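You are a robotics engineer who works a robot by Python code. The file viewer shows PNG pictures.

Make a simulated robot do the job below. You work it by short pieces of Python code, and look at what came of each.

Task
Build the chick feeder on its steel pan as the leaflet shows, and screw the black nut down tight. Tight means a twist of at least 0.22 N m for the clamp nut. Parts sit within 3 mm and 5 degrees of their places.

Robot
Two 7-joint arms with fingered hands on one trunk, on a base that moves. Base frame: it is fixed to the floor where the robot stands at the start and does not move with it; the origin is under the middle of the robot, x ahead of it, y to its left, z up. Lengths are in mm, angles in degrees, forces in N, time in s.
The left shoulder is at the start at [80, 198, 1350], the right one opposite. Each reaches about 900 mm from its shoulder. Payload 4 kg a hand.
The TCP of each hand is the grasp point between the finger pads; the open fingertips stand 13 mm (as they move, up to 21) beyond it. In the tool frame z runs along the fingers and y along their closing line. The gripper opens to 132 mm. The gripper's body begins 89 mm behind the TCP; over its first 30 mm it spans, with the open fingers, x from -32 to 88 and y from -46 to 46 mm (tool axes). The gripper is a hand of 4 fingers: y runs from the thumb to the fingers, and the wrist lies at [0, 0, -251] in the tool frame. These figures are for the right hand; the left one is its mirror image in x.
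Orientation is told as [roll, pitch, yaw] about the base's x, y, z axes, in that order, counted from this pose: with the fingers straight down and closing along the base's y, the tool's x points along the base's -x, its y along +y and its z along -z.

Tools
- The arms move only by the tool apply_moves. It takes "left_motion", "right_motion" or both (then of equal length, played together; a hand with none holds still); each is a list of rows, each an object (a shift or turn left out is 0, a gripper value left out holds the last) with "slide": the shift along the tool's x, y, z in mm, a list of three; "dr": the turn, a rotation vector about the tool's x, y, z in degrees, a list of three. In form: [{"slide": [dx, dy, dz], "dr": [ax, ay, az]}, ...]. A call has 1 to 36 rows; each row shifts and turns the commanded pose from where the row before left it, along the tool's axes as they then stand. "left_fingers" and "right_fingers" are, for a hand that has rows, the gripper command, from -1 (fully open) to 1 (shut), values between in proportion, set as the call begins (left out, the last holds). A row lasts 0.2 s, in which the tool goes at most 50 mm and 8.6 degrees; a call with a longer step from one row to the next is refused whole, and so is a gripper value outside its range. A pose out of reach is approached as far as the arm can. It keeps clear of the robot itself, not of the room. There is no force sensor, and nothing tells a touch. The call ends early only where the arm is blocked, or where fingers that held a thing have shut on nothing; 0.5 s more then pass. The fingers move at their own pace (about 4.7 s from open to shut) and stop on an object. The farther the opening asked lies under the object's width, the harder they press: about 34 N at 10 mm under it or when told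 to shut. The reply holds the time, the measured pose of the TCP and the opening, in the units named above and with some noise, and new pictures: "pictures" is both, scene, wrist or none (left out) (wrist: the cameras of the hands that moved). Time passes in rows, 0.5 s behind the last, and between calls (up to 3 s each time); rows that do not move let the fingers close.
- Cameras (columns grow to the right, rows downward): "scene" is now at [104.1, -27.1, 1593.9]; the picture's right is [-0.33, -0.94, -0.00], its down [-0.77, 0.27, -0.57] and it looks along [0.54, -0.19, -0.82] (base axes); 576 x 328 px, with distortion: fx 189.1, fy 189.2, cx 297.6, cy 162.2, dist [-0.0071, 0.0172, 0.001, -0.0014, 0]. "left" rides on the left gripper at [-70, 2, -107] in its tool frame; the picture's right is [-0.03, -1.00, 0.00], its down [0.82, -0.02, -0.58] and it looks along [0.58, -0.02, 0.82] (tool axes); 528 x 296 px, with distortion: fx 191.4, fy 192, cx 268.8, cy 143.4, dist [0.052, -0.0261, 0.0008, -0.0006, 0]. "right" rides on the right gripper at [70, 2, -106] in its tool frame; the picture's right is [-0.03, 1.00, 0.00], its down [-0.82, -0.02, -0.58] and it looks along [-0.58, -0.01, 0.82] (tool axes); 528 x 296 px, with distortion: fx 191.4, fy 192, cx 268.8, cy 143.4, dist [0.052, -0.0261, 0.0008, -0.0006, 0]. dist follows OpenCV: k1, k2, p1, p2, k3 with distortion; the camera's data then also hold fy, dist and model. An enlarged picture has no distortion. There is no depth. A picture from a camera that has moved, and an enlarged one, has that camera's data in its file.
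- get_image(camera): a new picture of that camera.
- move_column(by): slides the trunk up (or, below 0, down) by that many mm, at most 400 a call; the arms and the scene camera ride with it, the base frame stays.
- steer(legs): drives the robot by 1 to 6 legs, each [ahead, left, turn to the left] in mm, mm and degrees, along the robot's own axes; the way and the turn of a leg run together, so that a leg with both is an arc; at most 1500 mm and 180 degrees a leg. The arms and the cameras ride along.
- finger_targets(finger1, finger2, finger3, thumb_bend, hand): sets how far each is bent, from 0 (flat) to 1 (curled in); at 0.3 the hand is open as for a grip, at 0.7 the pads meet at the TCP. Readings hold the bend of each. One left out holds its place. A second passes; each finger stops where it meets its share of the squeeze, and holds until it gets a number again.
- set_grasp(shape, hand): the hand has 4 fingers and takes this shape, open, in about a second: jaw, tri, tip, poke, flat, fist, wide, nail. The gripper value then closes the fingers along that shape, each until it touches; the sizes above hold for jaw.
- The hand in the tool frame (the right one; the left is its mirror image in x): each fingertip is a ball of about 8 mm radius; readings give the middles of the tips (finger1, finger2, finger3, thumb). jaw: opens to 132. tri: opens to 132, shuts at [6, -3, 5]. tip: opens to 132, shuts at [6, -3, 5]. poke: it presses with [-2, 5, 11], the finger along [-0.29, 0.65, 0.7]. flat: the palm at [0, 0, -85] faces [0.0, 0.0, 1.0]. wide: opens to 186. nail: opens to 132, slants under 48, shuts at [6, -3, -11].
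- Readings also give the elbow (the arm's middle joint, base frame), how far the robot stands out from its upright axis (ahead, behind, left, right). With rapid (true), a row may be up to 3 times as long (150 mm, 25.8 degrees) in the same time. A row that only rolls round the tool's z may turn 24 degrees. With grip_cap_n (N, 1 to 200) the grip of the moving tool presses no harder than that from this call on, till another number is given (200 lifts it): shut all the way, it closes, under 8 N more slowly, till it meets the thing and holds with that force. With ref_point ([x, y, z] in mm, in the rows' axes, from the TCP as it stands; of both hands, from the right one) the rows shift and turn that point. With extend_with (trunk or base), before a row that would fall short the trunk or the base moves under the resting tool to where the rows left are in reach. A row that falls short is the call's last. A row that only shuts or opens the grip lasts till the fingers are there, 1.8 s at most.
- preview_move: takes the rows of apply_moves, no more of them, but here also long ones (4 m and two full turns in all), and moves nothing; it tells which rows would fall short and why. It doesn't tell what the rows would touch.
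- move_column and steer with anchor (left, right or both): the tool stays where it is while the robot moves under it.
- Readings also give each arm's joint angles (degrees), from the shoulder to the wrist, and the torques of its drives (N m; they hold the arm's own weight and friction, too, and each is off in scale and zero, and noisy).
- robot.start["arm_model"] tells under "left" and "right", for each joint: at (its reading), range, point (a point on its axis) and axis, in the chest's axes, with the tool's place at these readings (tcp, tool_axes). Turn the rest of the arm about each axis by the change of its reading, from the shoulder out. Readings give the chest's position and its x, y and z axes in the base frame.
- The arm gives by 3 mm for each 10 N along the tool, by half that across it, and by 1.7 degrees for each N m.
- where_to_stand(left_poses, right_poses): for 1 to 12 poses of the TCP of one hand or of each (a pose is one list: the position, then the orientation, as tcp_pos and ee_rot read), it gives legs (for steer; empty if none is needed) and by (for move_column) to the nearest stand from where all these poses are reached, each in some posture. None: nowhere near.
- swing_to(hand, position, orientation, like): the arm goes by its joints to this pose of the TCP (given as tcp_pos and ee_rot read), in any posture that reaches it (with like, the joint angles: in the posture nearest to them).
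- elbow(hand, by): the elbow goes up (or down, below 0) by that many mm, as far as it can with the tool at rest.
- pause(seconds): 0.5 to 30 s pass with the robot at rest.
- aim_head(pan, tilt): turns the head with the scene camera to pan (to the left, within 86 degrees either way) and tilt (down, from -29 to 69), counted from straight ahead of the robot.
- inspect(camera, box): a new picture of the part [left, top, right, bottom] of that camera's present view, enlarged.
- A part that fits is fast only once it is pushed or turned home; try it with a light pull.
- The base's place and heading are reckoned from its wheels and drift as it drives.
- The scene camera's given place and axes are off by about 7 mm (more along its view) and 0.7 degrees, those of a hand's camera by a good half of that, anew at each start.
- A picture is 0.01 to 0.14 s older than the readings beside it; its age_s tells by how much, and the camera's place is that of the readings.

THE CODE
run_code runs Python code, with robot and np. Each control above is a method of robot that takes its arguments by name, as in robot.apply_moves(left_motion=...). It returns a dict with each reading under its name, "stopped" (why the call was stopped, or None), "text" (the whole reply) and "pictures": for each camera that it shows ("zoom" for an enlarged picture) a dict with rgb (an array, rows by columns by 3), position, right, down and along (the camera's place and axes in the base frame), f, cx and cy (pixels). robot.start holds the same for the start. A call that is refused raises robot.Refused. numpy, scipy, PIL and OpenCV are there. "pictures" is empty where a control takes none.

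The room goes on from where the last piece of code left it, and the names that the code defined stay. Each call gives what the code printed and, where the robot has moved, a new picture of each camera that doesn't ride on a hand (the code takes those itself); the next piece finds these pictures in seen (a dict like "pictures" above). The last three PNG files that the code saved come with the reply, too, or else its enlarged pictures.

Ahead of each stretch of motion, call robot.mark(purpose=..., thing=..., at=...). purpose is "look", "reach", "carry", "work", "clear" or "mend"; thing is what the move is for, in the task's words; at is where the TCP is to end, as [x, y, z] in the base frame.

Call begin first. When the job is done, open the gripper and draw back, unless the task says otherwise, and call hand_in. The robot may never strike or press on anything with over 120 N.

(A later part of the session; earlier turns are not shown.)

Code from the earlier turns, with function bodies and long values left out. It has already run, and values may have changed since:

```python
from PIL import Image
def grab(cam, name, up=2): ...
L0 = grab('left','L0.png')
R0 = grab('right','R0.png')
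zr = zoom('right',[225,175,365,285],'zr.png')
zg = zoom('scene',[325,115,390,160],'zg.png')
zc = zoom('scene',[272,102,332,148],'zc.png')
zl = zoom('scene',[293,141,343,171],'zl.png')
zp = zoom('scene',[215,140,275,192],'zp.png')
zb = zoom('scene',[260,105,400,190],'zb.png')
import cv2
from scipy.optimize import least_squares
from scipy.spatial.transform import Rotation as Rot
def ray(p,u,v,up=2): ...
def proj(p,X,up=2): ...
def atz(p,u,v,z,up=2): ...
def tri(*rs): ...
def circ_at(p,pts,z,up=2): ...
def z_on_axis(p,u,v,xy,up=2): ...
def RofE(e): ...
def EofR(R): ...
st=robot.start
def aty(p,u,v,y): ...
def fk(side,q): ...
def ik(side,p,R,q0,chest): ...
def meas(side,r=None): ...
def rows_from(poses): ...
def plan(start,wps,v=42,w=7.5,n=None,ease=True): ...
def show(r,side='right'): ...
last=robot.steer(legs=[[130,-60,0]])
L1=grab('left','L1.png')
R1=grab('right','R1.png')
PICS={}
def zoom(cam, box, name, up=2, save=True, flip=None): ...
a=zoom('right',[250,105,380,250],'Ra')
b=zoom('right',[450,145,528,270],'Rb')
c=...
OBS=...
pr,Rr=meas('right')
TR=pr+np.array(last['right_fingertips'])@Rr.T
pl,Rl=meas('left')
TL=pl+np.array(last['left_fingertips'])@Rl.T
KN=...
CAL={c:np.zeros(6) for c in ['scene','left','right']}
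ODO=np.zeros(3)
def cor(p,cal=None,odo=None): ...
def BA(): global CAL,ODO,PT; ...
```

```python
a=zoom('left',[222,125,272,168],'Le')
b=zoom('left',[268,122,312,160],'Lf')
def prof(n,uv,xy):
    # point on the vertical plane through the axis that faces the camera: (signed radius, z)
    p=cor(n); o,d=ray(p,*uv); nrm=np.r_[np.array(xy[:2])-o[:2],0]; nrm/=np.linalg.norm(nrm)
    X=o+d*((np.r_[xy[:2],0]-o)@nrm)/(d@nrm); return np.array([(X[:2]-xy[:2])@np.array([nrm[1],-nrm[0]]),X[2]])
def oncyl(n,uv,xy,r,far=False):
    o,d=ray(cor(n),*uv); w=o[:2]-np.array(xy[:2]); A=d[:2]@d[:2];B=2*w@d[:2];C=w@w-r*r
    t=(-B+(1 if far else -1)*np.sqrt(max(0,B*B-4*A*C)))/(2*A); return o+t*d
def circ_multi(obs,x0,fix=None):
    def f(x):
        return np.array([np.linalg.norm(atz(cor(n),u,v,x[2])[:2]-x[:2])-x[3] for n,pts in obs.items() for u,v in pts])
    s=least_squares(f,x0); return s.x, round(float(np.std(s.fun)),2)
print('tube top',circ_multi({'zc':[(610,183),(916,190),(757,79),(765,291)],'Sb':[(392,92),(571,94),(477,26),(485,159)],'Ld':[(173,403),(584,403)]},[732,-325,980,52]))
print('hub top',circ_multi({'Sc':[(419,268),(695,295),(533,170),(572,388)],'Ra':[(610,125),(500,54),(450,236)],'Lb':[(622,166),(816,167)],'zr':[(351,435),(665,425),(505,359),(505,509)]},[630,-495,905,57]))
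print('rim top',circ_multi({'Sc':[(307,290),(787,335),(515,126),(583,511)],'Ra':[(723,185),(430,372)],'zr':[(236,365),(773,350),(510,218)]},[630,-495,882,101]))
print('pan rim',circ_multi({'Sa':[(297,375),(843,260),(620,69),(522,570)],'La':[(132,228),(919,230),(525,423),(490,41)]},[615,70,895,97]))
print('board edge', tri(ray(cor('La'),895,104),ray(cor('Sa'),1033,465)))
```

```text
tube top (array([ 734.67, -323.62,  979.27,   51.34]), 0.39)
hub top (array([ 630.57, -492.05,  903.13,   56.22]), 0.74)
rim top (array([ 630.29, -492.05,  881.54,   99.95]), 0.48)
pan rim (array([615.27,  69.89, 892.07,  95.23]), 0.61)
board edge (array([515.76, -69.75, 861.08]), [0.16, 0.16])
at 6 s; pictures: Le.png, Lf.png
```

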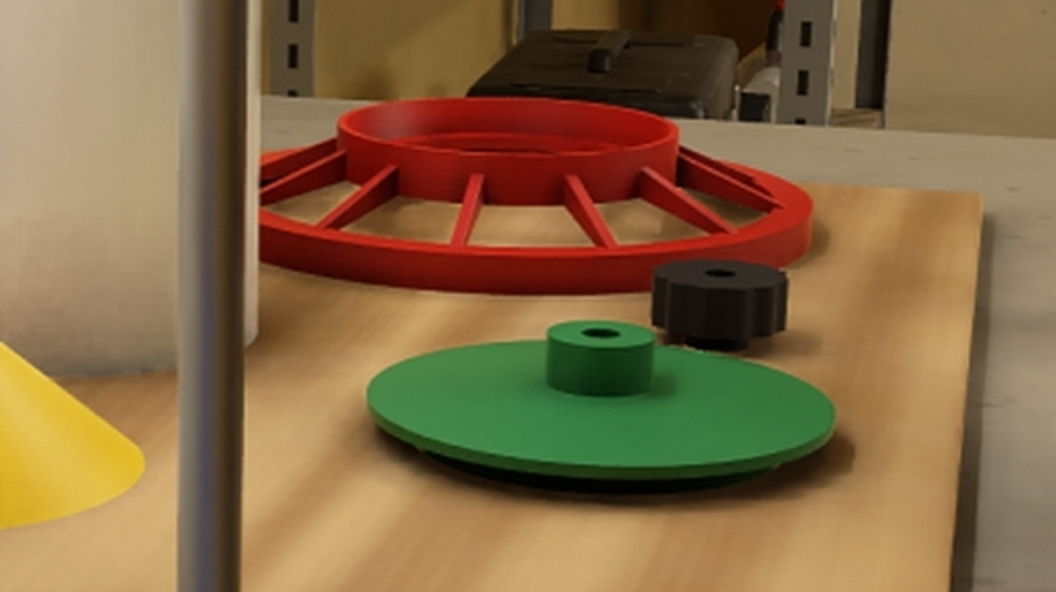

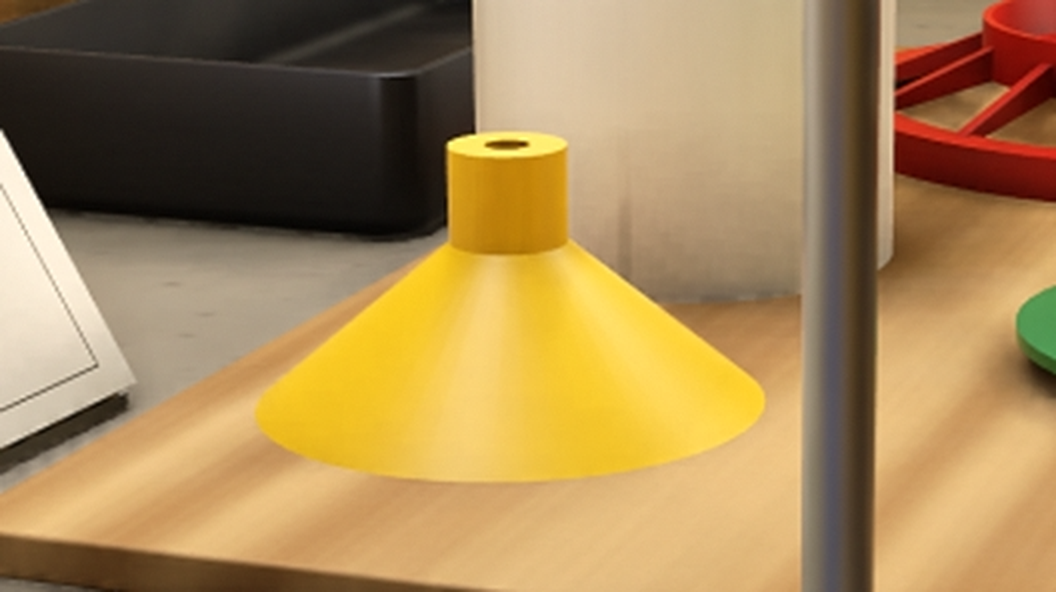

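```python
C=PT['cone'];G=np.array([630.4,-492.05,903.1]);Ld_=PT['lid'];N=PT['nut']
print('cone',[prof('Lf',uv,C) for uv in [(447,145),(568,144),(449,243),(569,241),(255,411),(766,401),(485,145),(529,145)]])
print('neck', oncyl('Lf',(507,158),C,12.3),oncyl('Lf',(507,254),C,12.3))
print('hub',[oncyl('Le',uv,G,56.2) for uv in [(510,153),(510,205),(477,176),(572,176),(392,166),(648,168)]])
print('rim',[oncyl('Le',uv,G,100) for uv in [(510,255),(510,293)]])
print('lid',[prof('Le',uv,Ld_) for uv in [(546,333),(656,334),(546,381),(366,397),(836,408)]], oncyl('Le',(600,347),Ld_,13),oncyl('Le',(600,395),Ld_,13),oncyl('Le',(600,466),Ld_,56),oncyl('Le',(600,477),Ld_,56),oncyl('Le',(600,493),Ld_,47.5))
print('nut',[prof('Le',uv,N) for uv in [(652,275),(789,275),(686,338),(750,338)]], oncyl('Le',(720,289),N,18.5),oncyl('Le',(720,339),N,18.5),oncyl('Le',(720,351),N,9))
for k in ['s1','s2','s3','s4','s5']:
    d=PT[k]-G; print(k,np.degrees(np.arctan2(d[1],d[0]))%30,np.hypot(*d[:2]))
print('rod',[prof('Ld',uv,PT['rodtop']) for uv in [(505,119),(562,119),(497,145),(570,145),(495,293),(569,293)]])
robot.mark(purpose='reach',thing='yellow cone',at=[738,-191,920])
last=robot.set_grasp(shape='tip',hand='right'); show(last)
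a=zoom('right',None,'R2')
a=zoom('left',[170,165,235,215],'Lg')
a=zoom('scene',[380,145,440,200],'Sd')
```

```text
cone [array([-11.9 , 923.59]), array([ 12.31, 923.41]), array([-11.99, 903.28]), array([ 12.22, 903.22]), array([-52.04, 868.75]), array([ 52.53, 868.11]), array([ -4.32, 923.47]), array([  4.48, 923.33])]
neck [ 733.79 -179.65  923.44] [ 734.15 -179.53  903.88]
hub [array([ 625.01, -436.11,  904.26]), array([ 624.43, -436.17,  887.88]), array([ 634.98, -436.04,  896.57]), array([ 606.01, -441.42,  896.93]), array([ 663.01, -446.28,  896.54]), array([ 583.51, -461.06,  896.88])]
rim [array([ 620.09, -392.58,  881.68]), array([ 619.68, -392.63,  870.15])]
lid [array([-13.19, 895.01]), array([ 12.95, 895.99]), array([-12.72, 883.05]), array([-56.3 , 876.81]), array([ 56.22, 879.8 ])] [ 584.62 -236.01  895.49] [ 584.11 -236.04  883.77] [ 581.26 -193.14  879.35] [ 581.15 -193.15  876.8 ] [ 581.39 -201.65  870.41]
nut [array([-18.71, 888.14]), array([ 18.18, 890.11]), array([ -8.56, 870.8 ]), array([  8.78, 871.81])] [ 558.22 -329.2   889.47] [ 557.46 -329.21  875.69] [ 557.32 -338.74  869.93]
s1 26.074062650200744 91.28180905370684
s2 25.943936087821868 90.69161272749383
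s3 25.68586891081887 91.36356103108007
s4 24.927977062515154 90.271134140442
s5 25.65500305623884 89.95175849433518
rod [array([  -3.04, 1050.32]), array([   2.93, 1050.37]), array([  -3.86, 1047.66]), array([   3.8 , 1047.73]), array([  -3.99, 1032.35]), array([   3.88, 1032.43])]
t 7.0 stopped None
  tcp_pos [423.2, -586.0, 986.6]
  ee_rot [0.0, 0.0, 0.3]
  finger_gap 131.9
  shape tip
  bend [0.3, 0.3, 0.3, 0.3]
  fingertips [[18.3, 74.0, 4.9], [-17.9, 74.4, 5.1], [-18.5, -74.2, 5.3], [18.2, -74.1, 5.0]]
  joint angles [56.9, -20.6, 81.0, 54.8, 114.5, 154.3, -32.4]
  joint torques [-0.92, 13.95, 12.19, 8.51, -0.01, -0.04, 0.2]
  chest [126.1, -58.2, 1350.9] base [124.5, -56.2, 0.2]
at 7 s; pictures: scene, R2.png, Lg.png, Sd.png
```

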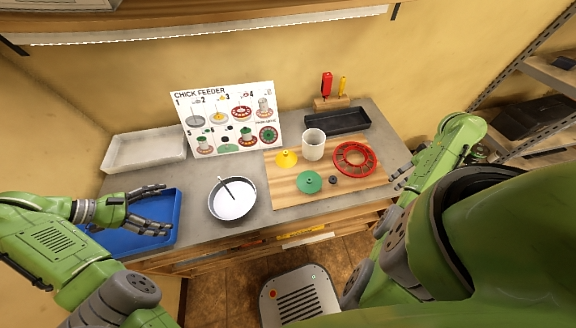

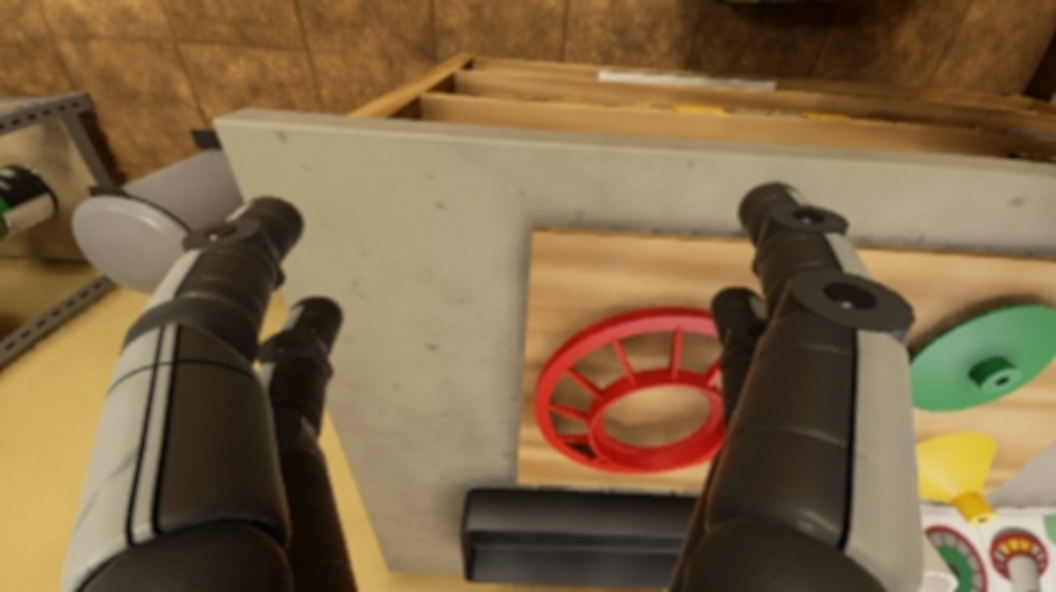

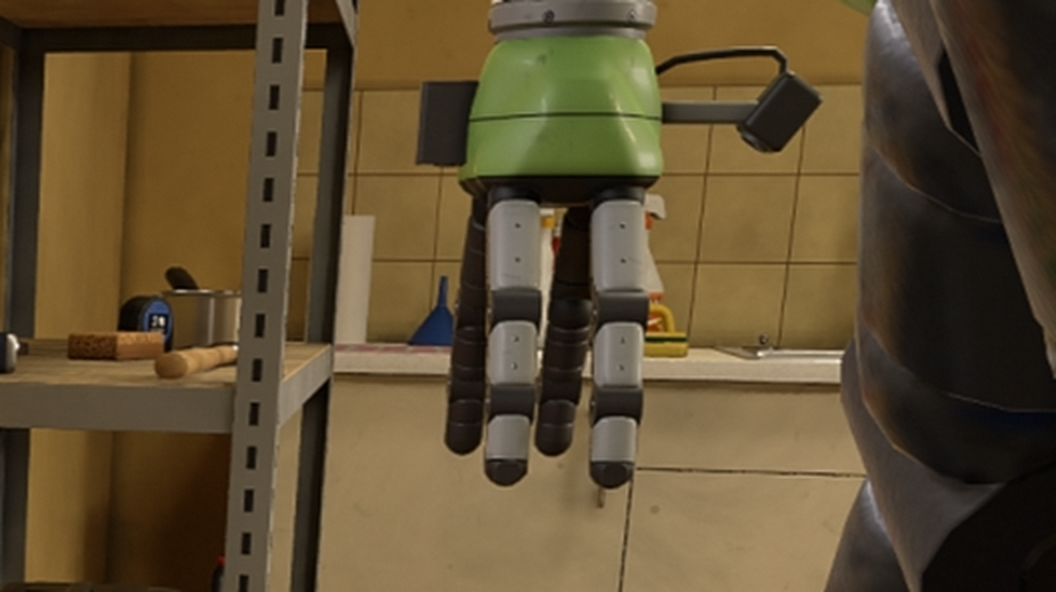

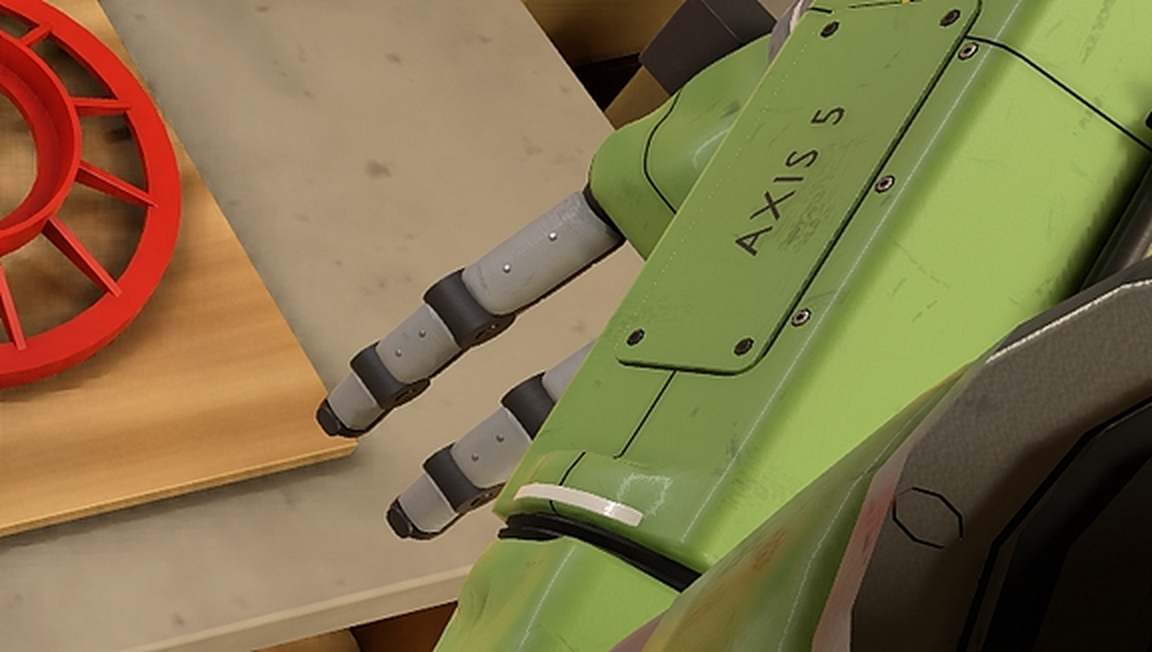

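```python
np.set_printoptions(precision=4)
for n in ['R1','R2','L1','Lg','Sa','Sd']:
    p=PICS[n]; print(n,p['position'],p['along'],p['right'])
print(PICS['R2']['read'])
for i in range(3):
    p=robot.get_image(camera='right')['pictures']['right']; print(p['position'],p['along'])
print(robot.preview_move(right_motion=[{'slide':[0,0,0]}])['text'])
np.set_printoptions(precision=2)
a=zoom('right',[250,105,380,250],'Ra2',save=False)
g=lambda n:cv2.cvtColor(PICS[n]['rgb'],cv2.COLOR_RGB2GRAY).astype(np.float32)[:,200:]
print(cv2.phaseCorrelate(g('Ra'),g('Ra2')),PICS['Ra']['f'])
for k in ['NR','s3']: print(proj(cor('Ra'),PT[k],1)-proj(cor('Ra2'),PT[k],1))
```

```text
R1 [ 355.5 -585.3 1093.4] [ 0.5748 -0.0109 -0.8182] [0.0224 0.9998 0.0025]
R2 [ 354.7 -585.  1093.1] [ 0.5763 -0.0113 -0.8172] [0.0215 0.9998 0.0013]
L1 [ 557.1  376.1 1055.2] [ 0.1828 -0.9497 -0.2545] [ 0.9811  0.1927 -0.0142]
Lg [ 554.9  377.3 1055.1] [ 0.1836 -0.9498 -0.2533] [-0.9811 -0.1932  0.0129]
Sa [ 231.5  -85.3 1593.8] [ 0.5402 -0.1898 -0.8198] [-0.3313 -0.9435  0.0001]
Sd [ 229.3  -84.2 1593.9] [ 0.5412 -0.1902 -0.8191] [-0.3312 -0.9436  0.0003]
{'stopped': None, 'text': 'taken', 'taken': ''}
[ 354.7 -585.  1093.1] [ 0.5763 -0.0113 -0.8172]
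[ 354.7 -585.  1093.1] [ 0.5763 -0.0113 -0.8172]
[ 354.7 -585.  1093.1] [ 0.5763 -0.0113 -0.8172]
every row is in reach
right fingertips at the last pose, as now bent (base frame): [[405.0, -513.0, 982.0], [441.0, -513.0, 982.0], [442.0, -661.0, 982.0], [406.0, -661.0, 982.0]]
((0.6495824735665678, 0.1987731089841418), 0.9315483324969256) 396.6
[[-0.18  0.66]]
[[-0.37  0.52]]
at 7 s; pictures: scene, 053_zoom.png
```

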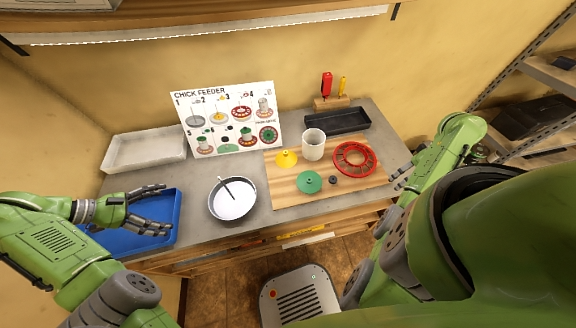

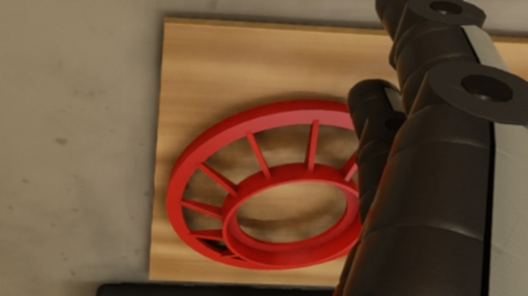

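```python
a=zoom('left',[205,40,335,125],'La2',save=False); a=zoom('scene',[200,170,265,228],'Sa2',save=False); a=zoom('left',[245,160,295,200],'Ld2')
g=lambda n:cv2.cvtColor(PICS[n]['rgb'],cv2.COLOR_RGB2GRAY).astype(np.float32)
for n,k in [('La','rodbase'),('Sa','rodbase')]:
    print(cv2.phaseCorrelate(g(n),g(n+'2')),PICS[n]['f'],proj(cor(n+'2'),PT[k],1)-proj(cor(n),PT[k],1))
print(proj(cor('Ld2'),PT['rodtop'])); show(last,'left')
```

```text
((-2.000321654886079, -0.5846066747903365), 0.9987177324177307) 677.8 [[-2.94 -0.88]]
((1.1407666935086809, -2.2829332323902634), 0.9746251383681356) 1065.4 [[ 0.86 -1.78]]
[[517.53 121.01]]
t 7.0 stopped None
  tcp_pos [577.5, 258.5, 1019.4]
  ee_rot [-0.1, 40.0, 100.1]
  finger_gap 131.8
  shape jaw
  bend [0.3, 0.3, 0.3, 0.3]
  fingertips [[-17.7, 74.4, 5.2], [17.8, 73.8, 4.9], [18.2, -73.6, 5.1], [-17.7, -73.6, 4.8]]
  joint angles [38.9, -12.1, 87.4, 27.7, 144.5, 165.1, -89.7]
  joint torques [0.21, 10.8, 12.91, 6.3, 0.61, 0.55, 0.02]
  chest [126.1, -58.2, 1350.9] base [124.5, -56.2, 0.2]
at 7 s; pictures: Ld2.png
```

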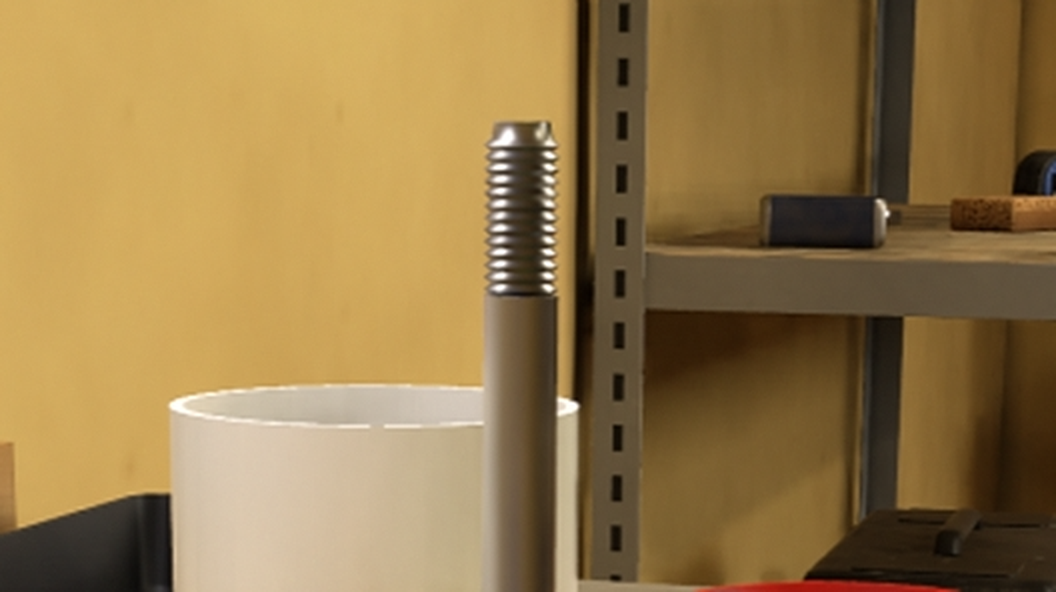

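```python
SAMP={'right':[],'left':[]}
def camM(p):
    M=np.array([p['right'],p['down'],p['along']],float).T; U,_,Vt=np.linalg.svd(M); return np.array(p['position'],float),U@Vt
def addsamp(side,r,p):
    P,R=meas(side,r); o,M=camM(p); SAMP[side].append((R.T@(o-P),R.T@M))
addsamp('right',st,R0); addsamp('right',last,PICS['R2']); addsamp('left',st,L0)
CT={'right':np.array([70.,2,-106]),'left':np.array([-70.,2,-107])}
def tool(side='right',p=None):
    if p is None: p=robot.get_image(camera=side)['pictures'][side]
    if p.get('flip'): p=dict(p); p['right']=-p['right']; p['down']=-p['down']
    o,M=camM(p); Mt=Rot.from_matrix(np.array([s[1] for s in SAMP[side]])).mean().as_matrix()
    R=M@Mt.T; return o-R@CT[side],R
def report(side='right',full=False):
    p=robot.get_image(camera=side)['pictures'][side]; addsamp(side,last,p); P,R=tool(side,p)
    print('t',last['time'],'stopped',last['stopped'],'| tcp',P,EofR(R),'read',last[side+'_tcp_pos'],'gap',last[side+'_finger_gap'])
    print('   tips',last[side+'_fingertips'],'bend',last[side+'_bend']); print('   q',last[side+'_joint angles'],'tau',last[side+'_joint torques'],'chest z',last['chest position'][2])
    if full or last['stopped']: print(last['text'])
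    return P,R
def go(wps,side='right',fingers=None,cap=None,check=True,extra=0,**k):
    global last
    rows,ps=plan(tool(side),wps,**k); rows+=[{'slide':[0,0,0]}]*extra
    if check:
        t=robot.preview_move(**{side+'_motion':rows})['text']
        if 'every row is in reach' not in t: print('NOT MOVED',len(rows),t); raise RuntimeError('preview')
    kw={side+'_motion':rows}
    if fingers is not None: kw[side+'_fingers']=fingers
    if cap is not None: kw['grip_cap_n']=cap
    last=robot.apply_moves(**kw); print(len(rows),'rows; aim',np.array(wps[-1][0]))
    return report(side)
Rc=RofE([0,-24,10]); PIN=np.array([-18.2,0,10.])
gc=np.array([PT['cone'][0],PT['cone'][1],914.])-Rc@PIN
robot.mark(purpose='reach',thing='yellow cone',at=gc.round(0).tolist())
last=robot.finger_targets(finger1=0.52,finger2=0.56,finger3=0.56,thumb_bend=0.52,hand='right'); report()
go([([585,-330,1005],[0,-14,6]),(gc-Rc[:,2]*42,Rc)],cap=12)
a=zoom('right',None,'R3')
a=zoom('right',[190,90,350,230],'R3z')
a=zoom('left',[255,120,335,200],'L3z')
```

```text
t 8.9 stopped None | tcp [ 424.21 -586.25  987.23] [0.02 0.05 0.26] read [422.8, -585.6, 986.8] gap 60.8
   tips [[18.5, 38.1, 6.6], [-18.4, 31.0, 5.0], [-18.0, -30.9, 5.0], [17.8, -38.2, 5.0]] bend [0.52, 0.56, 0.56, 0.52]
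   q [57.0, -20.9, 81.3, 54.8, 114.5, 154.4, -32.5] tau [0.72, 12.95, 13.07, 8.81, -0.04, -0.03, 0.21] chest z 1350.9
12 rows; aim [ 700.41 -197.9   954.1 ]
t 12.5 stopped None | tcp [ 700.98 -197.95  955.53] [ -0.03 -24.05   9.88] read [701.7, -198.8, 954.4] gap 60.7
   tips [[18.5, 38.1, 6.6], [-18.4, 31.0, 5.0], [-18.0, -30.9, 5.0], [17.8, -38.2, 5.0]] bend [0.52, 0.56, 0.56, 0.52]
   q [-5.4, -8.3, 46.3, 80.0, 143.6, 115.2, 48.0] tau [0.29, 15.22, 12.01, 8.5, 0.07, -0.34, 0.16] chest z 1349.7
at 13 s; pictures: scene, R3.png, R3z.png, L3z.png
```

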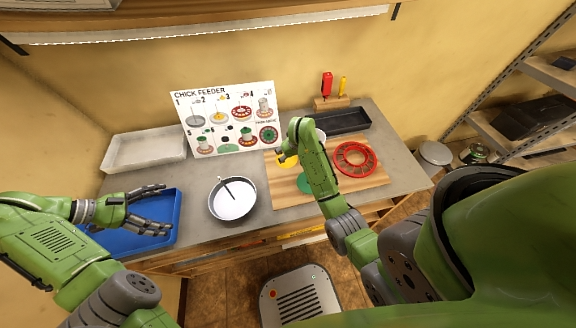

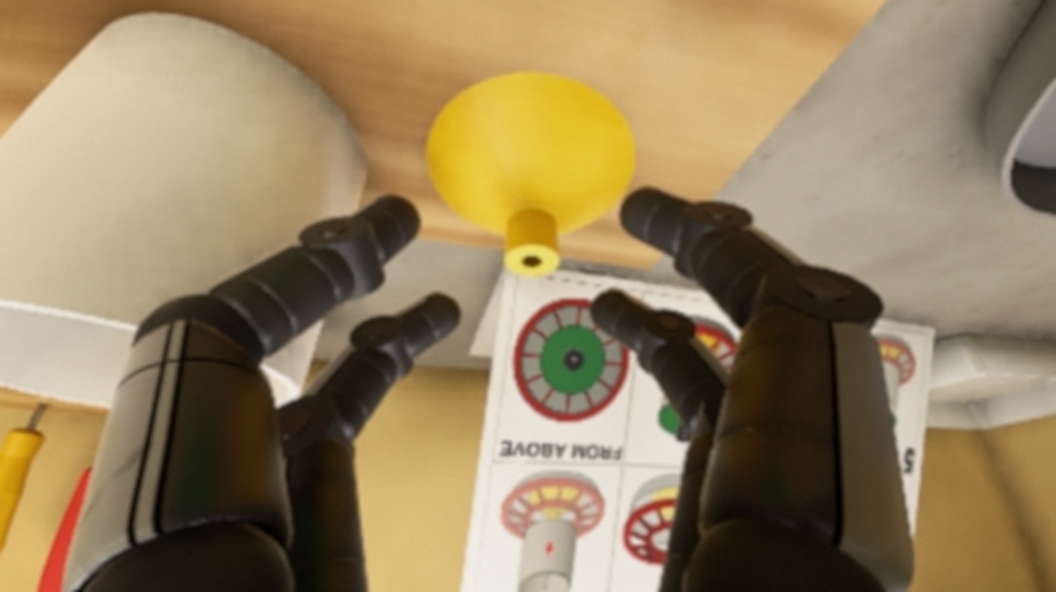

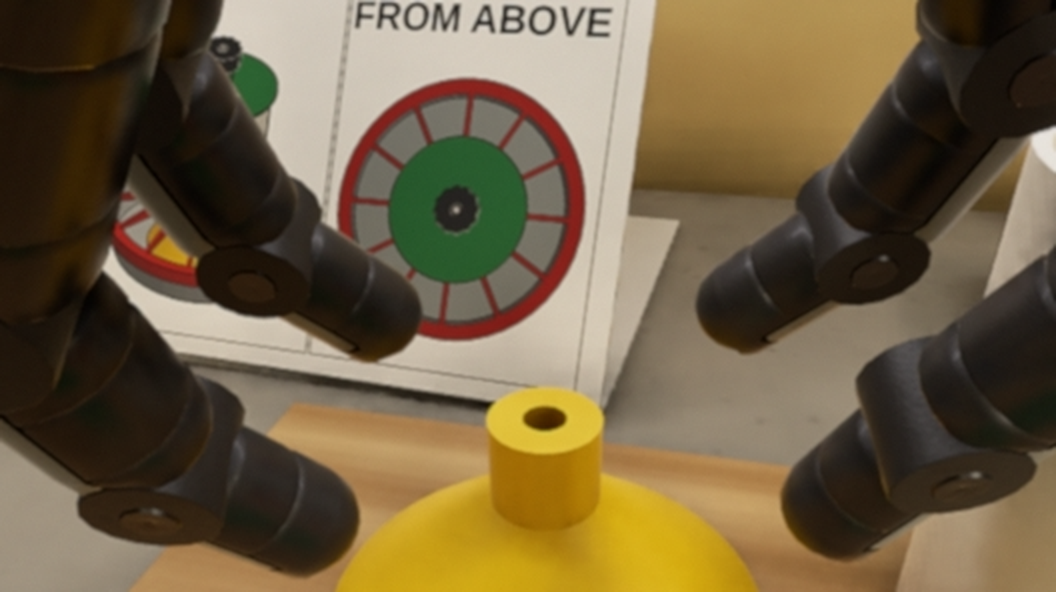

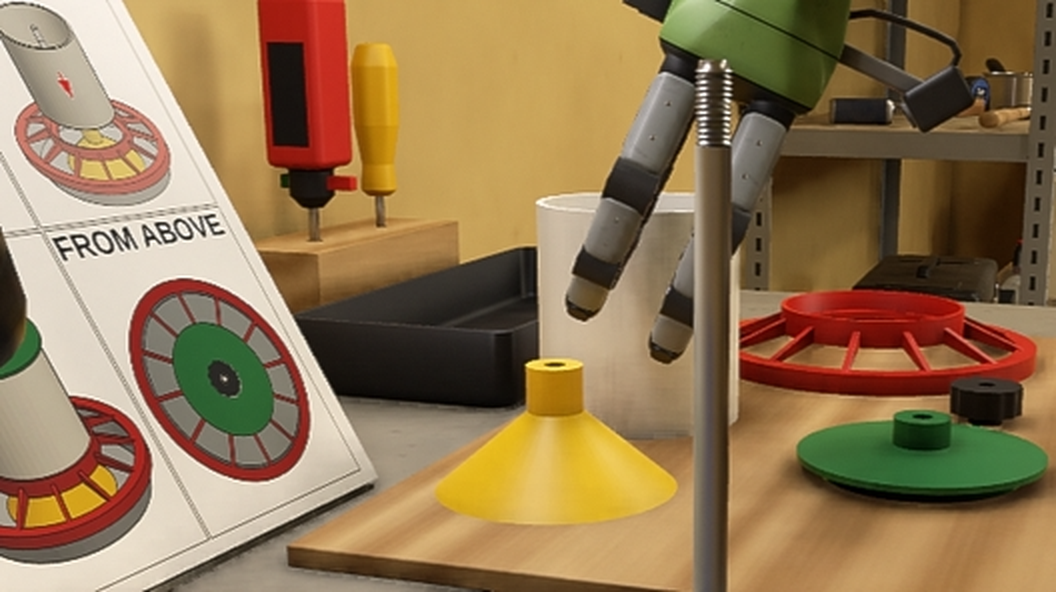

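```python
addsamp('left',last,robot.get_image(camera='left')['pictures']['left'])
def tips(side='right',T=None,ft=None):
    P,R=T or tool(side); return P+np.array(last[side+'_fingertips'] if ft is None else ft)@R.T
TR=tips('right',tool('right',PICS['R1']),st['right_fingertips']); TL=tips('left',tool('left',PICS['L1']),st['left_fingertips']); T3=tips()
KN=[(TR[0],'Lc',(726,520),1.5),(TR[1],'Lc',(666,519),1.5),(TR[2],'Lc',(642,504),1.5),(TR[3],'Lc',(692,504),1.5),
    (TR[1],'Sc',(931,541),1.5),(TR[0],'Sc',(997,632),1.5),
    (TR[0],'R1',(771,213),1.5),(TR[1],'R1',(738,310),1.5),(TR[2],'R1',(315,320),1.5),(TR[3],'R1',(272,226),1.5),
    (TL[0],'L1',(298,214),1.5),(TL[1],'L1',(333,310),1.5),(TL[2],'L1',(754,318),1.5),(TL[3],'L1',(795,225),1.5),
    (T3[0],'R3z',(302,519),0.7),(T3[1],'R3z',(377,317),0.7),(T3[2],'R3z',(741,308),0.7),(T3[3],'R3z',(838,502),0.7),
    (T3[1],'L3z',(583,303),0.8),(T3[0],'L3z',(666,346),0.8)]
OBS['cone'].update(R3z=(544.5,418),L3z=(555,365)); OBS['FL'].update(R3z=(292,404),L3z=(288,546))
OBS['lid'].update(L3z=(922,415.5),Le=(601,333)); OBS['nut'].update(L3z=(987,384),Le=(720,272.5)); OBS['rodtop'].update(L3z=(713,60),Ld2=(522,122))
BA()
```

```text
res zr (298, 307) [-1.28  0.31]
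  res Lc (726, 520) [-1.04  0.17]
  res Sc (931, 541) [1.74 0.57]
  res Sc (997, 632) [1.55 0.4 ]
  res R1 (315, 320) [ 1.08 -0.84]
  res L1 (298, 214) [ 2.12 -0.97]
  res L1 (333, 310) [ 2.52 -1.79]
  res L1 (754, 318) [-0.48 -2.38]
  res L1 (795, 225) [-0.08 -1.37]
  res R3z (377, 317) [-0.82 -0.69]
  res L3z (583, 303) [ 0.29 -2.26]
  res L3z (666, 346) [ 0.06 -1.19]
{'scene': array([-3.48, -6.21, -3.5 , -1.05, -0.64, -0.2 ]), 'left': array([-4.64, -1.17,  3.97, -0.36,  0.18,  0.31]), 'right': array([ 4.8 , -0.71,  4.62,  0.12, -0.16,  0.11])} [-0.71  0.12  0.1 ] rms 0.638182185204274
NR [ 467.44 -585.99  870.65] [0.55 0.64 0.64]
FR [ 764.88 -613.14  870.78] [1.1  0.92 0.69]
NL [514.38 -69.1  870.52] [0.69 0.77 0.64]
FL [810.91 -95.63 870.68] [0.69 0.72 0.63]
cone [ 735.28 -190.49  925.05] [0.61 0.63 0.65]
lid [ 583.41 -247.99  897.27] [0.5  0.71 0.57]
nut [ 556.57 -346.47  891.16] [0.51 0.81 0.66]
rodtop [ 614.06   70.63 1051.49] [0.75 0.84 0.75]
rodbase [613.98  70.62 866.46] [0.74 0.83 0.92]
s1 [ 552.9  -439.76  883.52] [0.8  0.66 0.93]
s2 [ 538.22 -484.26  882.87] [0.72 0.58 0.82]
s3 [ 546.29 -530.21  883.77] [0.77 0.6  0.89]
s4 [ 576.65 -564.46  884.27] [0.9  0.73 1.01]
s5 [ 621.6  -580.27  884.14] [0.96 0.76 1.12]
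at 13 s; pictures: none, as the robot has not moved
```

```python
from PIL import ImageDraw
def overlay(n,balls=(),circles=(),pts=()):
    p=cor(n); im=Image.fromarray(p['rgb']); im=im.resize((im.width*2,im.height*2),Image.LANCZOS); d=ImageDraw.Draw(im)
    t=np.linspace(0,2*np.pi,48,endpoint=False)
    for X in balls:
        v=X-p['position']; v/=np.linalg.norm(v); a=np.cross(v,[0.1,0.2,1]);a/=np.linalg.norm(a);b=np.cross(v,a)
        for u,w in proj(p,X+8*(np.outer(np.cos(t),a)+np.outer(np.sin(t),b))): d.point((round(u),round(w)),fill=(0,255,255))
    t=np.linspace(0,2*np.pi,90,endpoint=False)
    for x,y,z,r in circles:
        for u,w in proj(p,np.c_[x+r*np.cos(t),y+r*np.sin(t),z+0*t]): d.rectangle((round(u),round(w),round(u)+1,round(w)+1),fill=(0,255,255))
    for X in pts:
        u,w=proj(p,np.array(X))[0]; d.line((u-5,w,u+5,w),fill=(255,0,255)); d.line((u,w-5,u,w+5),fill=(255,0,255))
    im.save(n+'.png')
PIN=np.array([-18.2,0,5.])
gc=np.array([735.9,-190.6,915.0])-Rc@PIN
go([(gc,Rc)],v=18)
zoom('right',[190,85,350,225],'R4z',save=False); zoom('left',[268,122,312,165],'L4z',save=False)
overlay('R4z',tips(),pts=[PT['cone']]); overlay('L4z',tips(),pts=[PT['cone']])
```

```text
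4 rows; aim [ 717.52 -193.84  912.17]
t 13.7 stopped None | tcp [ 717.25 -195.61  909.01] [  0.03 -23.93   9.8 ] read [718.2, -194.8, 909.9] gap 60.7
   tips [[18.5, 38.1, 6.6], [-18.4, 31.0, 5.0], [-18.0, -30.9, 5.0], [17.8, -38.2, 5.0]] bend [0.52, 0.56, 0.56, 0.52]
   q [-5.7, -4.1, 39.2, 75.8, 148.6, 105.1, 53.2] tau [-0.26, 14.98, 12.12, 8.92, 0.04, -0.35, 0.26] chest z 1349.7
at 14 s; pictures: scene, R4z.png, L4z.png
```

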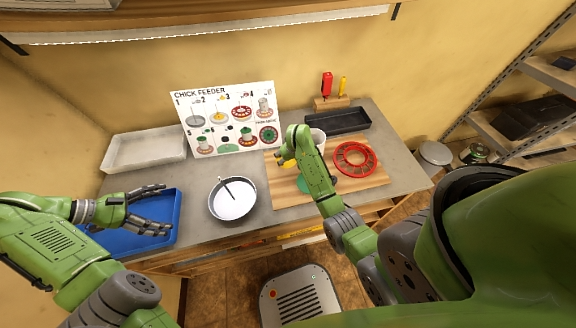

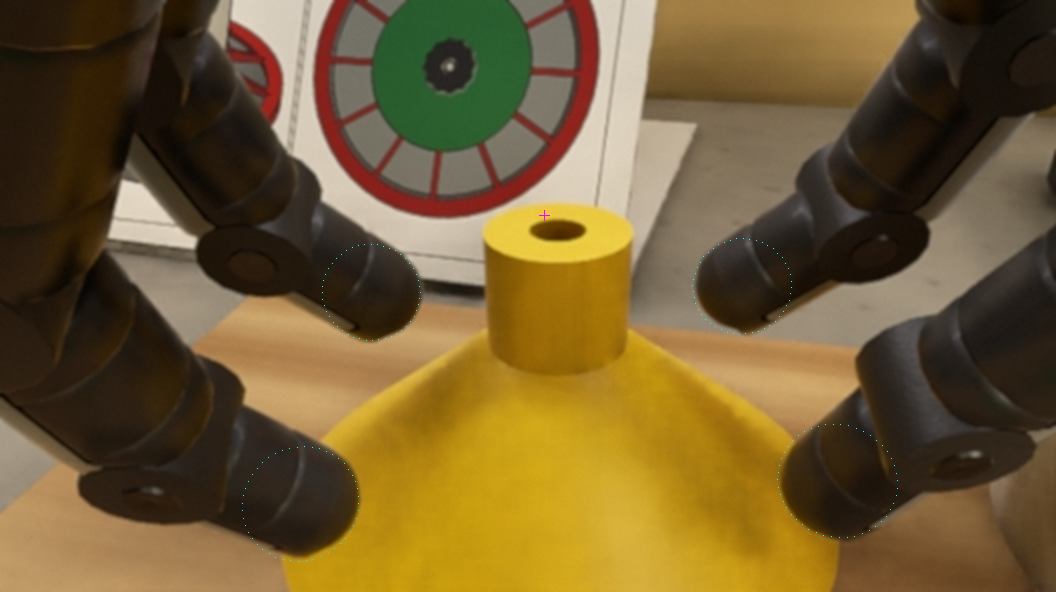

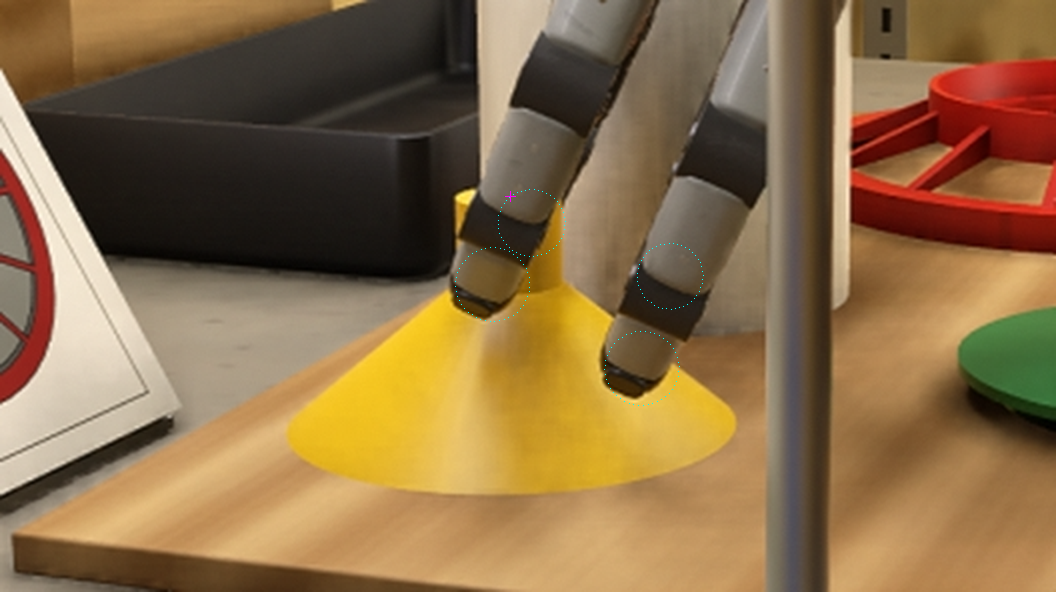

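```python
robot.mark(purpose='reach',thing='yellow cone',at=[717,-194,911])
last=robot.finger_targets(finger2=0.7,finger3=0.7,hand='right'); report(full=True)
zoom('right',[190,60,350,200],'R5z',save=False); zoom('left',[268,122,312,165],'L5z',save=False)
overlay('R5z',tips(),pts=[PT['cone']]); overlay('L5z',tips(),pts=[PT['cone']])
print(robot.preview_move(right_motion=[{'slide':[0,0,0]}])['text'])
```

```text
t 15.0 stopped None | tcp [ 717.13 -195.84  909.13] [  0.02 -23.99   9.78] read [718.1, -195.1, 910.0] gap 60.7
   tips [[18.5, 38.1, 6.6], [-18.4, 19.6, 7.7], [-17.9, -19.8, 7.0], [17.8, -38.2, 5.0]] bend [0.52, 0.62, 0.62, 0.52]
   q [-5.7, -4.2, 39.2, 75.8, 148.6, 105.0, 53.3] tau [-0.24, 15.3, 11.86, 8.84, 0.02, -0.31, 0.15] chest z 1349.7
time: 15.0
left_tcp_pos: [577.8, 259.3, 1017.9]
left_ee_rot: [-0.1, 40.0, 100.0]
left_finger_gap: 131.8
left_shape: jaw
left_bend: [0.3, 0.3, 0.3, 0.3]
left_fingertips: [[-17.7, 74.4, 5.2], [17.8, 73.8, 4.9], [18.2, -73.6, 5.1], [-17.7, -73.6, 4.8]]
left_joint angles: [39.0, -12.2, 87.7, 27.5, 144.5, 165.1, -89.8]
left_joint torques: [0.38, 10.32, 13.07, 6.11, 0.55, 0.6, -0.02]
left_elbow: [311.9, 223.6, 1180.1]
right_tcp_pos: [718.1, -195.1, 910.0]
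right_ee_rot: [0.1, -24.0, 9.8]
right_finger_gap: 60.7
right_shape: fingers
right_bend: [0.52, 0.62, 0.62, 0.52]
right_fingertips: [[18.5, 38.1, 6.6], [-18.4, 19.6, 7.7], [-17.9, -19.8, 7.0], [17.8, -38.2, 5.0]]
right_joint angles: [-5.7, -4.2, 39.2, 75.8, 148.6, 105.0, 53.3]
right_joint torques: [-0.24, 15.3, 11.86, 8.84, 0.02, -0.31, 0.15]
right_elbow: [318.9, -243.5, 1064.8]
trunk travel left (down, up): [-760.0, 80.0]
robot x, y, heading: [124.5, -56.2, 0.2]
stands out: [627.0, 275.0, 537.0, 275.0]
chest position: [127.6, -58.0, 1349.7]
chest axes: [[1.0, 0.0034, -0.002], [-0.0034, 1.0, -0.0007], [0.002, 0.0007, 1.0]]
head pan, tilt: [-19.5, 54.9]
every row is in reach
right fingertips at the last pose, as now bent (base frame): [[696.0, -160.0, 898.0], [732.0, -172.0, 911.0], [739.0, -211.0, 911.0], [709.0, -235.0, 898.0]]
at 15 s; pictures: scene, R5z.png, L5z.png
```

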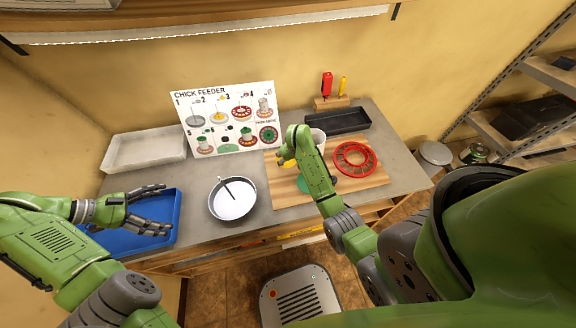

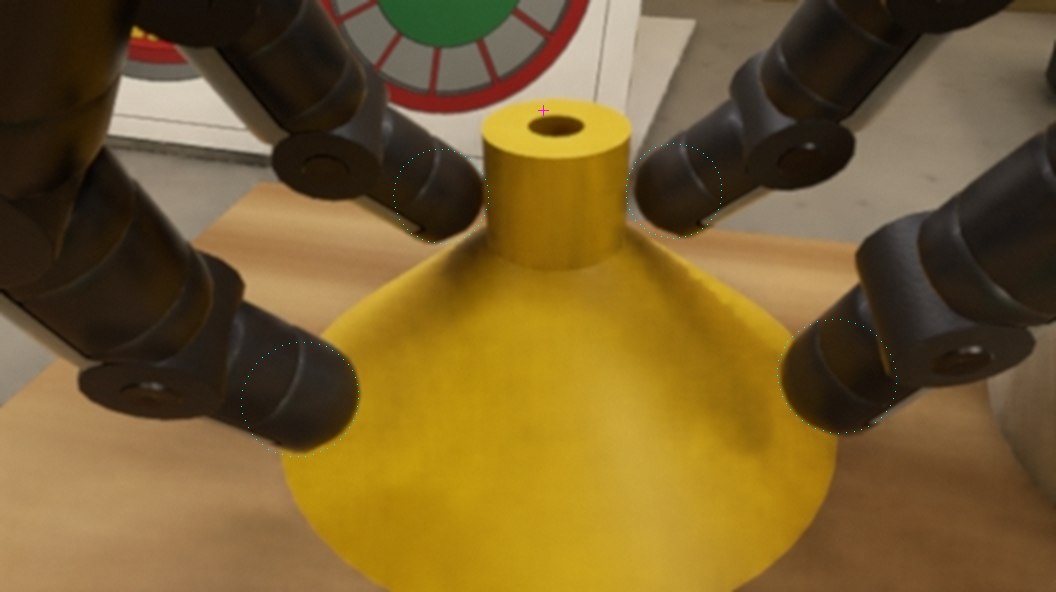

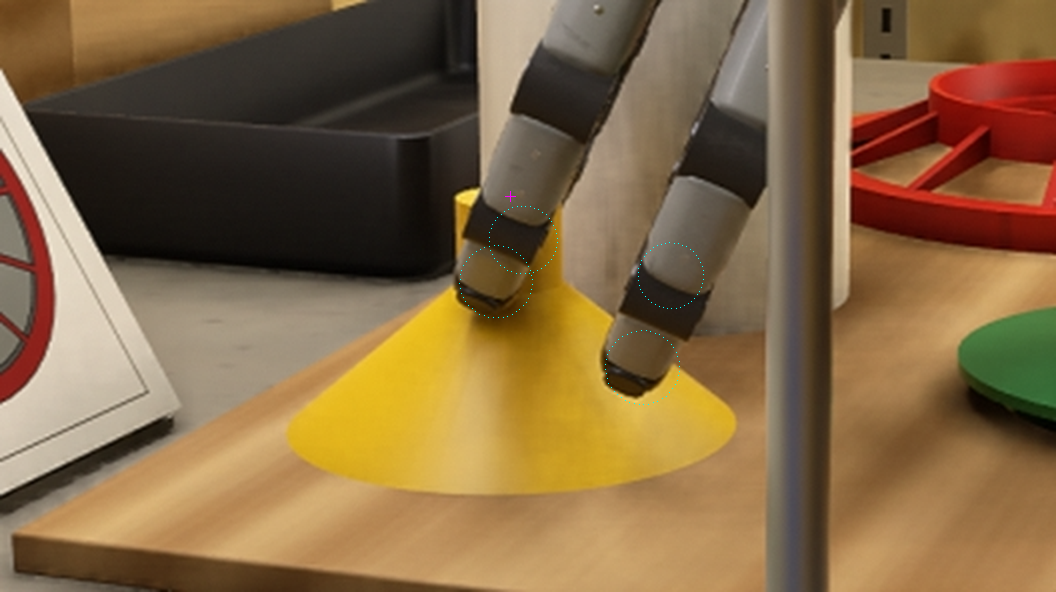

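```python
P,R=tool(); off=P-np.array([735.6,-192.6,868.5])   # TCP from the middle of the cone's base
tgt=np.array([614.8,70.5,1063])+off
robot.mark(purpose='carry',thing='yellow cone',at=(tgt+[0,0,-198]).round(0).tolist())
go([(P+[0,1,45],Rc),([685,-105,1096],Rc),(tgt,Rc)],v=36)
zoom('right',None,'R6')
zoom('left',[232,168,312,228],'L6z')
zoom('scene',[190,150,275,228],'S6z')
```

```text
14 rows; aim [ 596.33   67.26 1103.63]
t 18.3 stopped None | tcp [ 594.93   66.18 1106.46] [  0.01 -23.85  10.25] read [594.9, 65.2, 1105.2] gap 60.7
   tips [[18.5, 38.1, 6.6], [-18.0, 17.1, 6.6], [-17.6, -16.9, 6.8], [17.8, -38.2, 5.0]] bend [0.52, 0.64, 0.64, 0.52]
   q [-46.3, 1.4, 65.2, 67.7, 102.7, 150.4, 55.4] tau [0.16, 18.04, 12.45, 7.92, -0.17, -0.32, 0.24] chest z 1348.5
at 18 s; pictures: scene, R6.png, L6z.png, S6z.png
```

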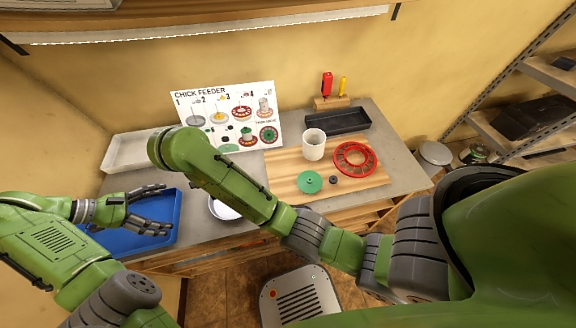

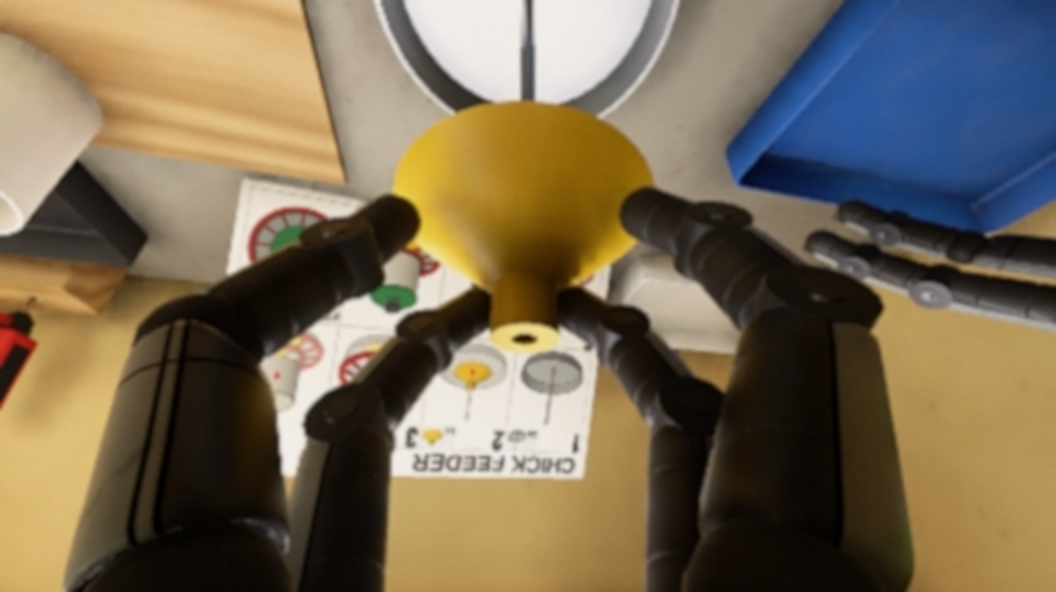

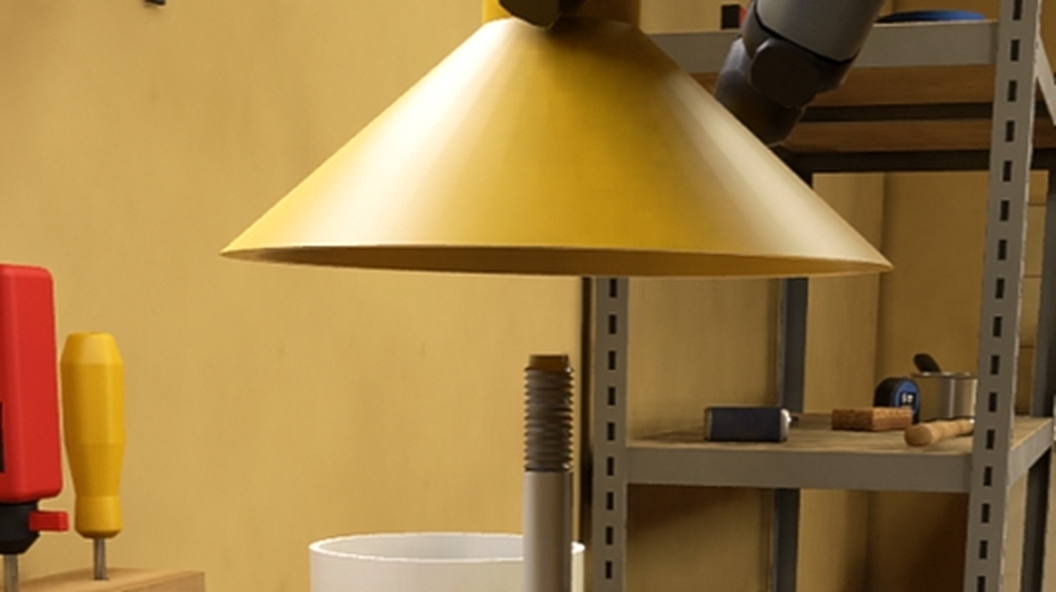

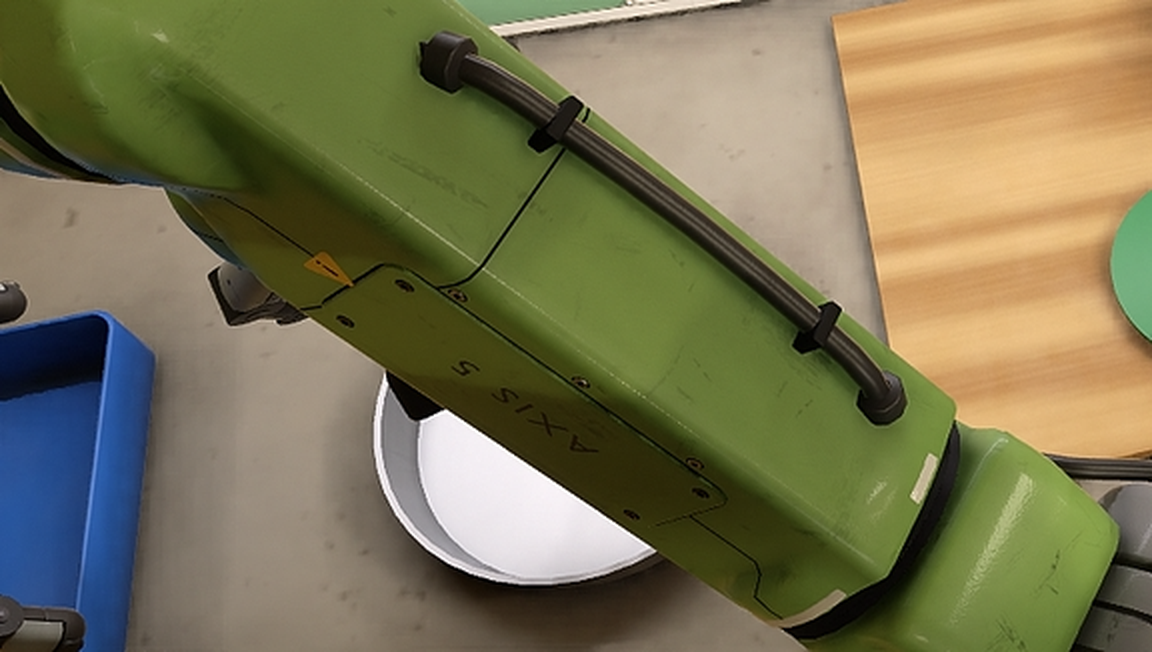

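```python
zoom('right',[190,60,350,200],'R6z',save=False); overlay('R6z',tips())
zoom('right',[190,0,335,110],'R6y')
zoom('left',[232,185,312,255],'L6y',save=False); overlay('L6y',tips())
```

```text
at 18 s; pictures: R6z.png, R6y.png, L6y.png
```

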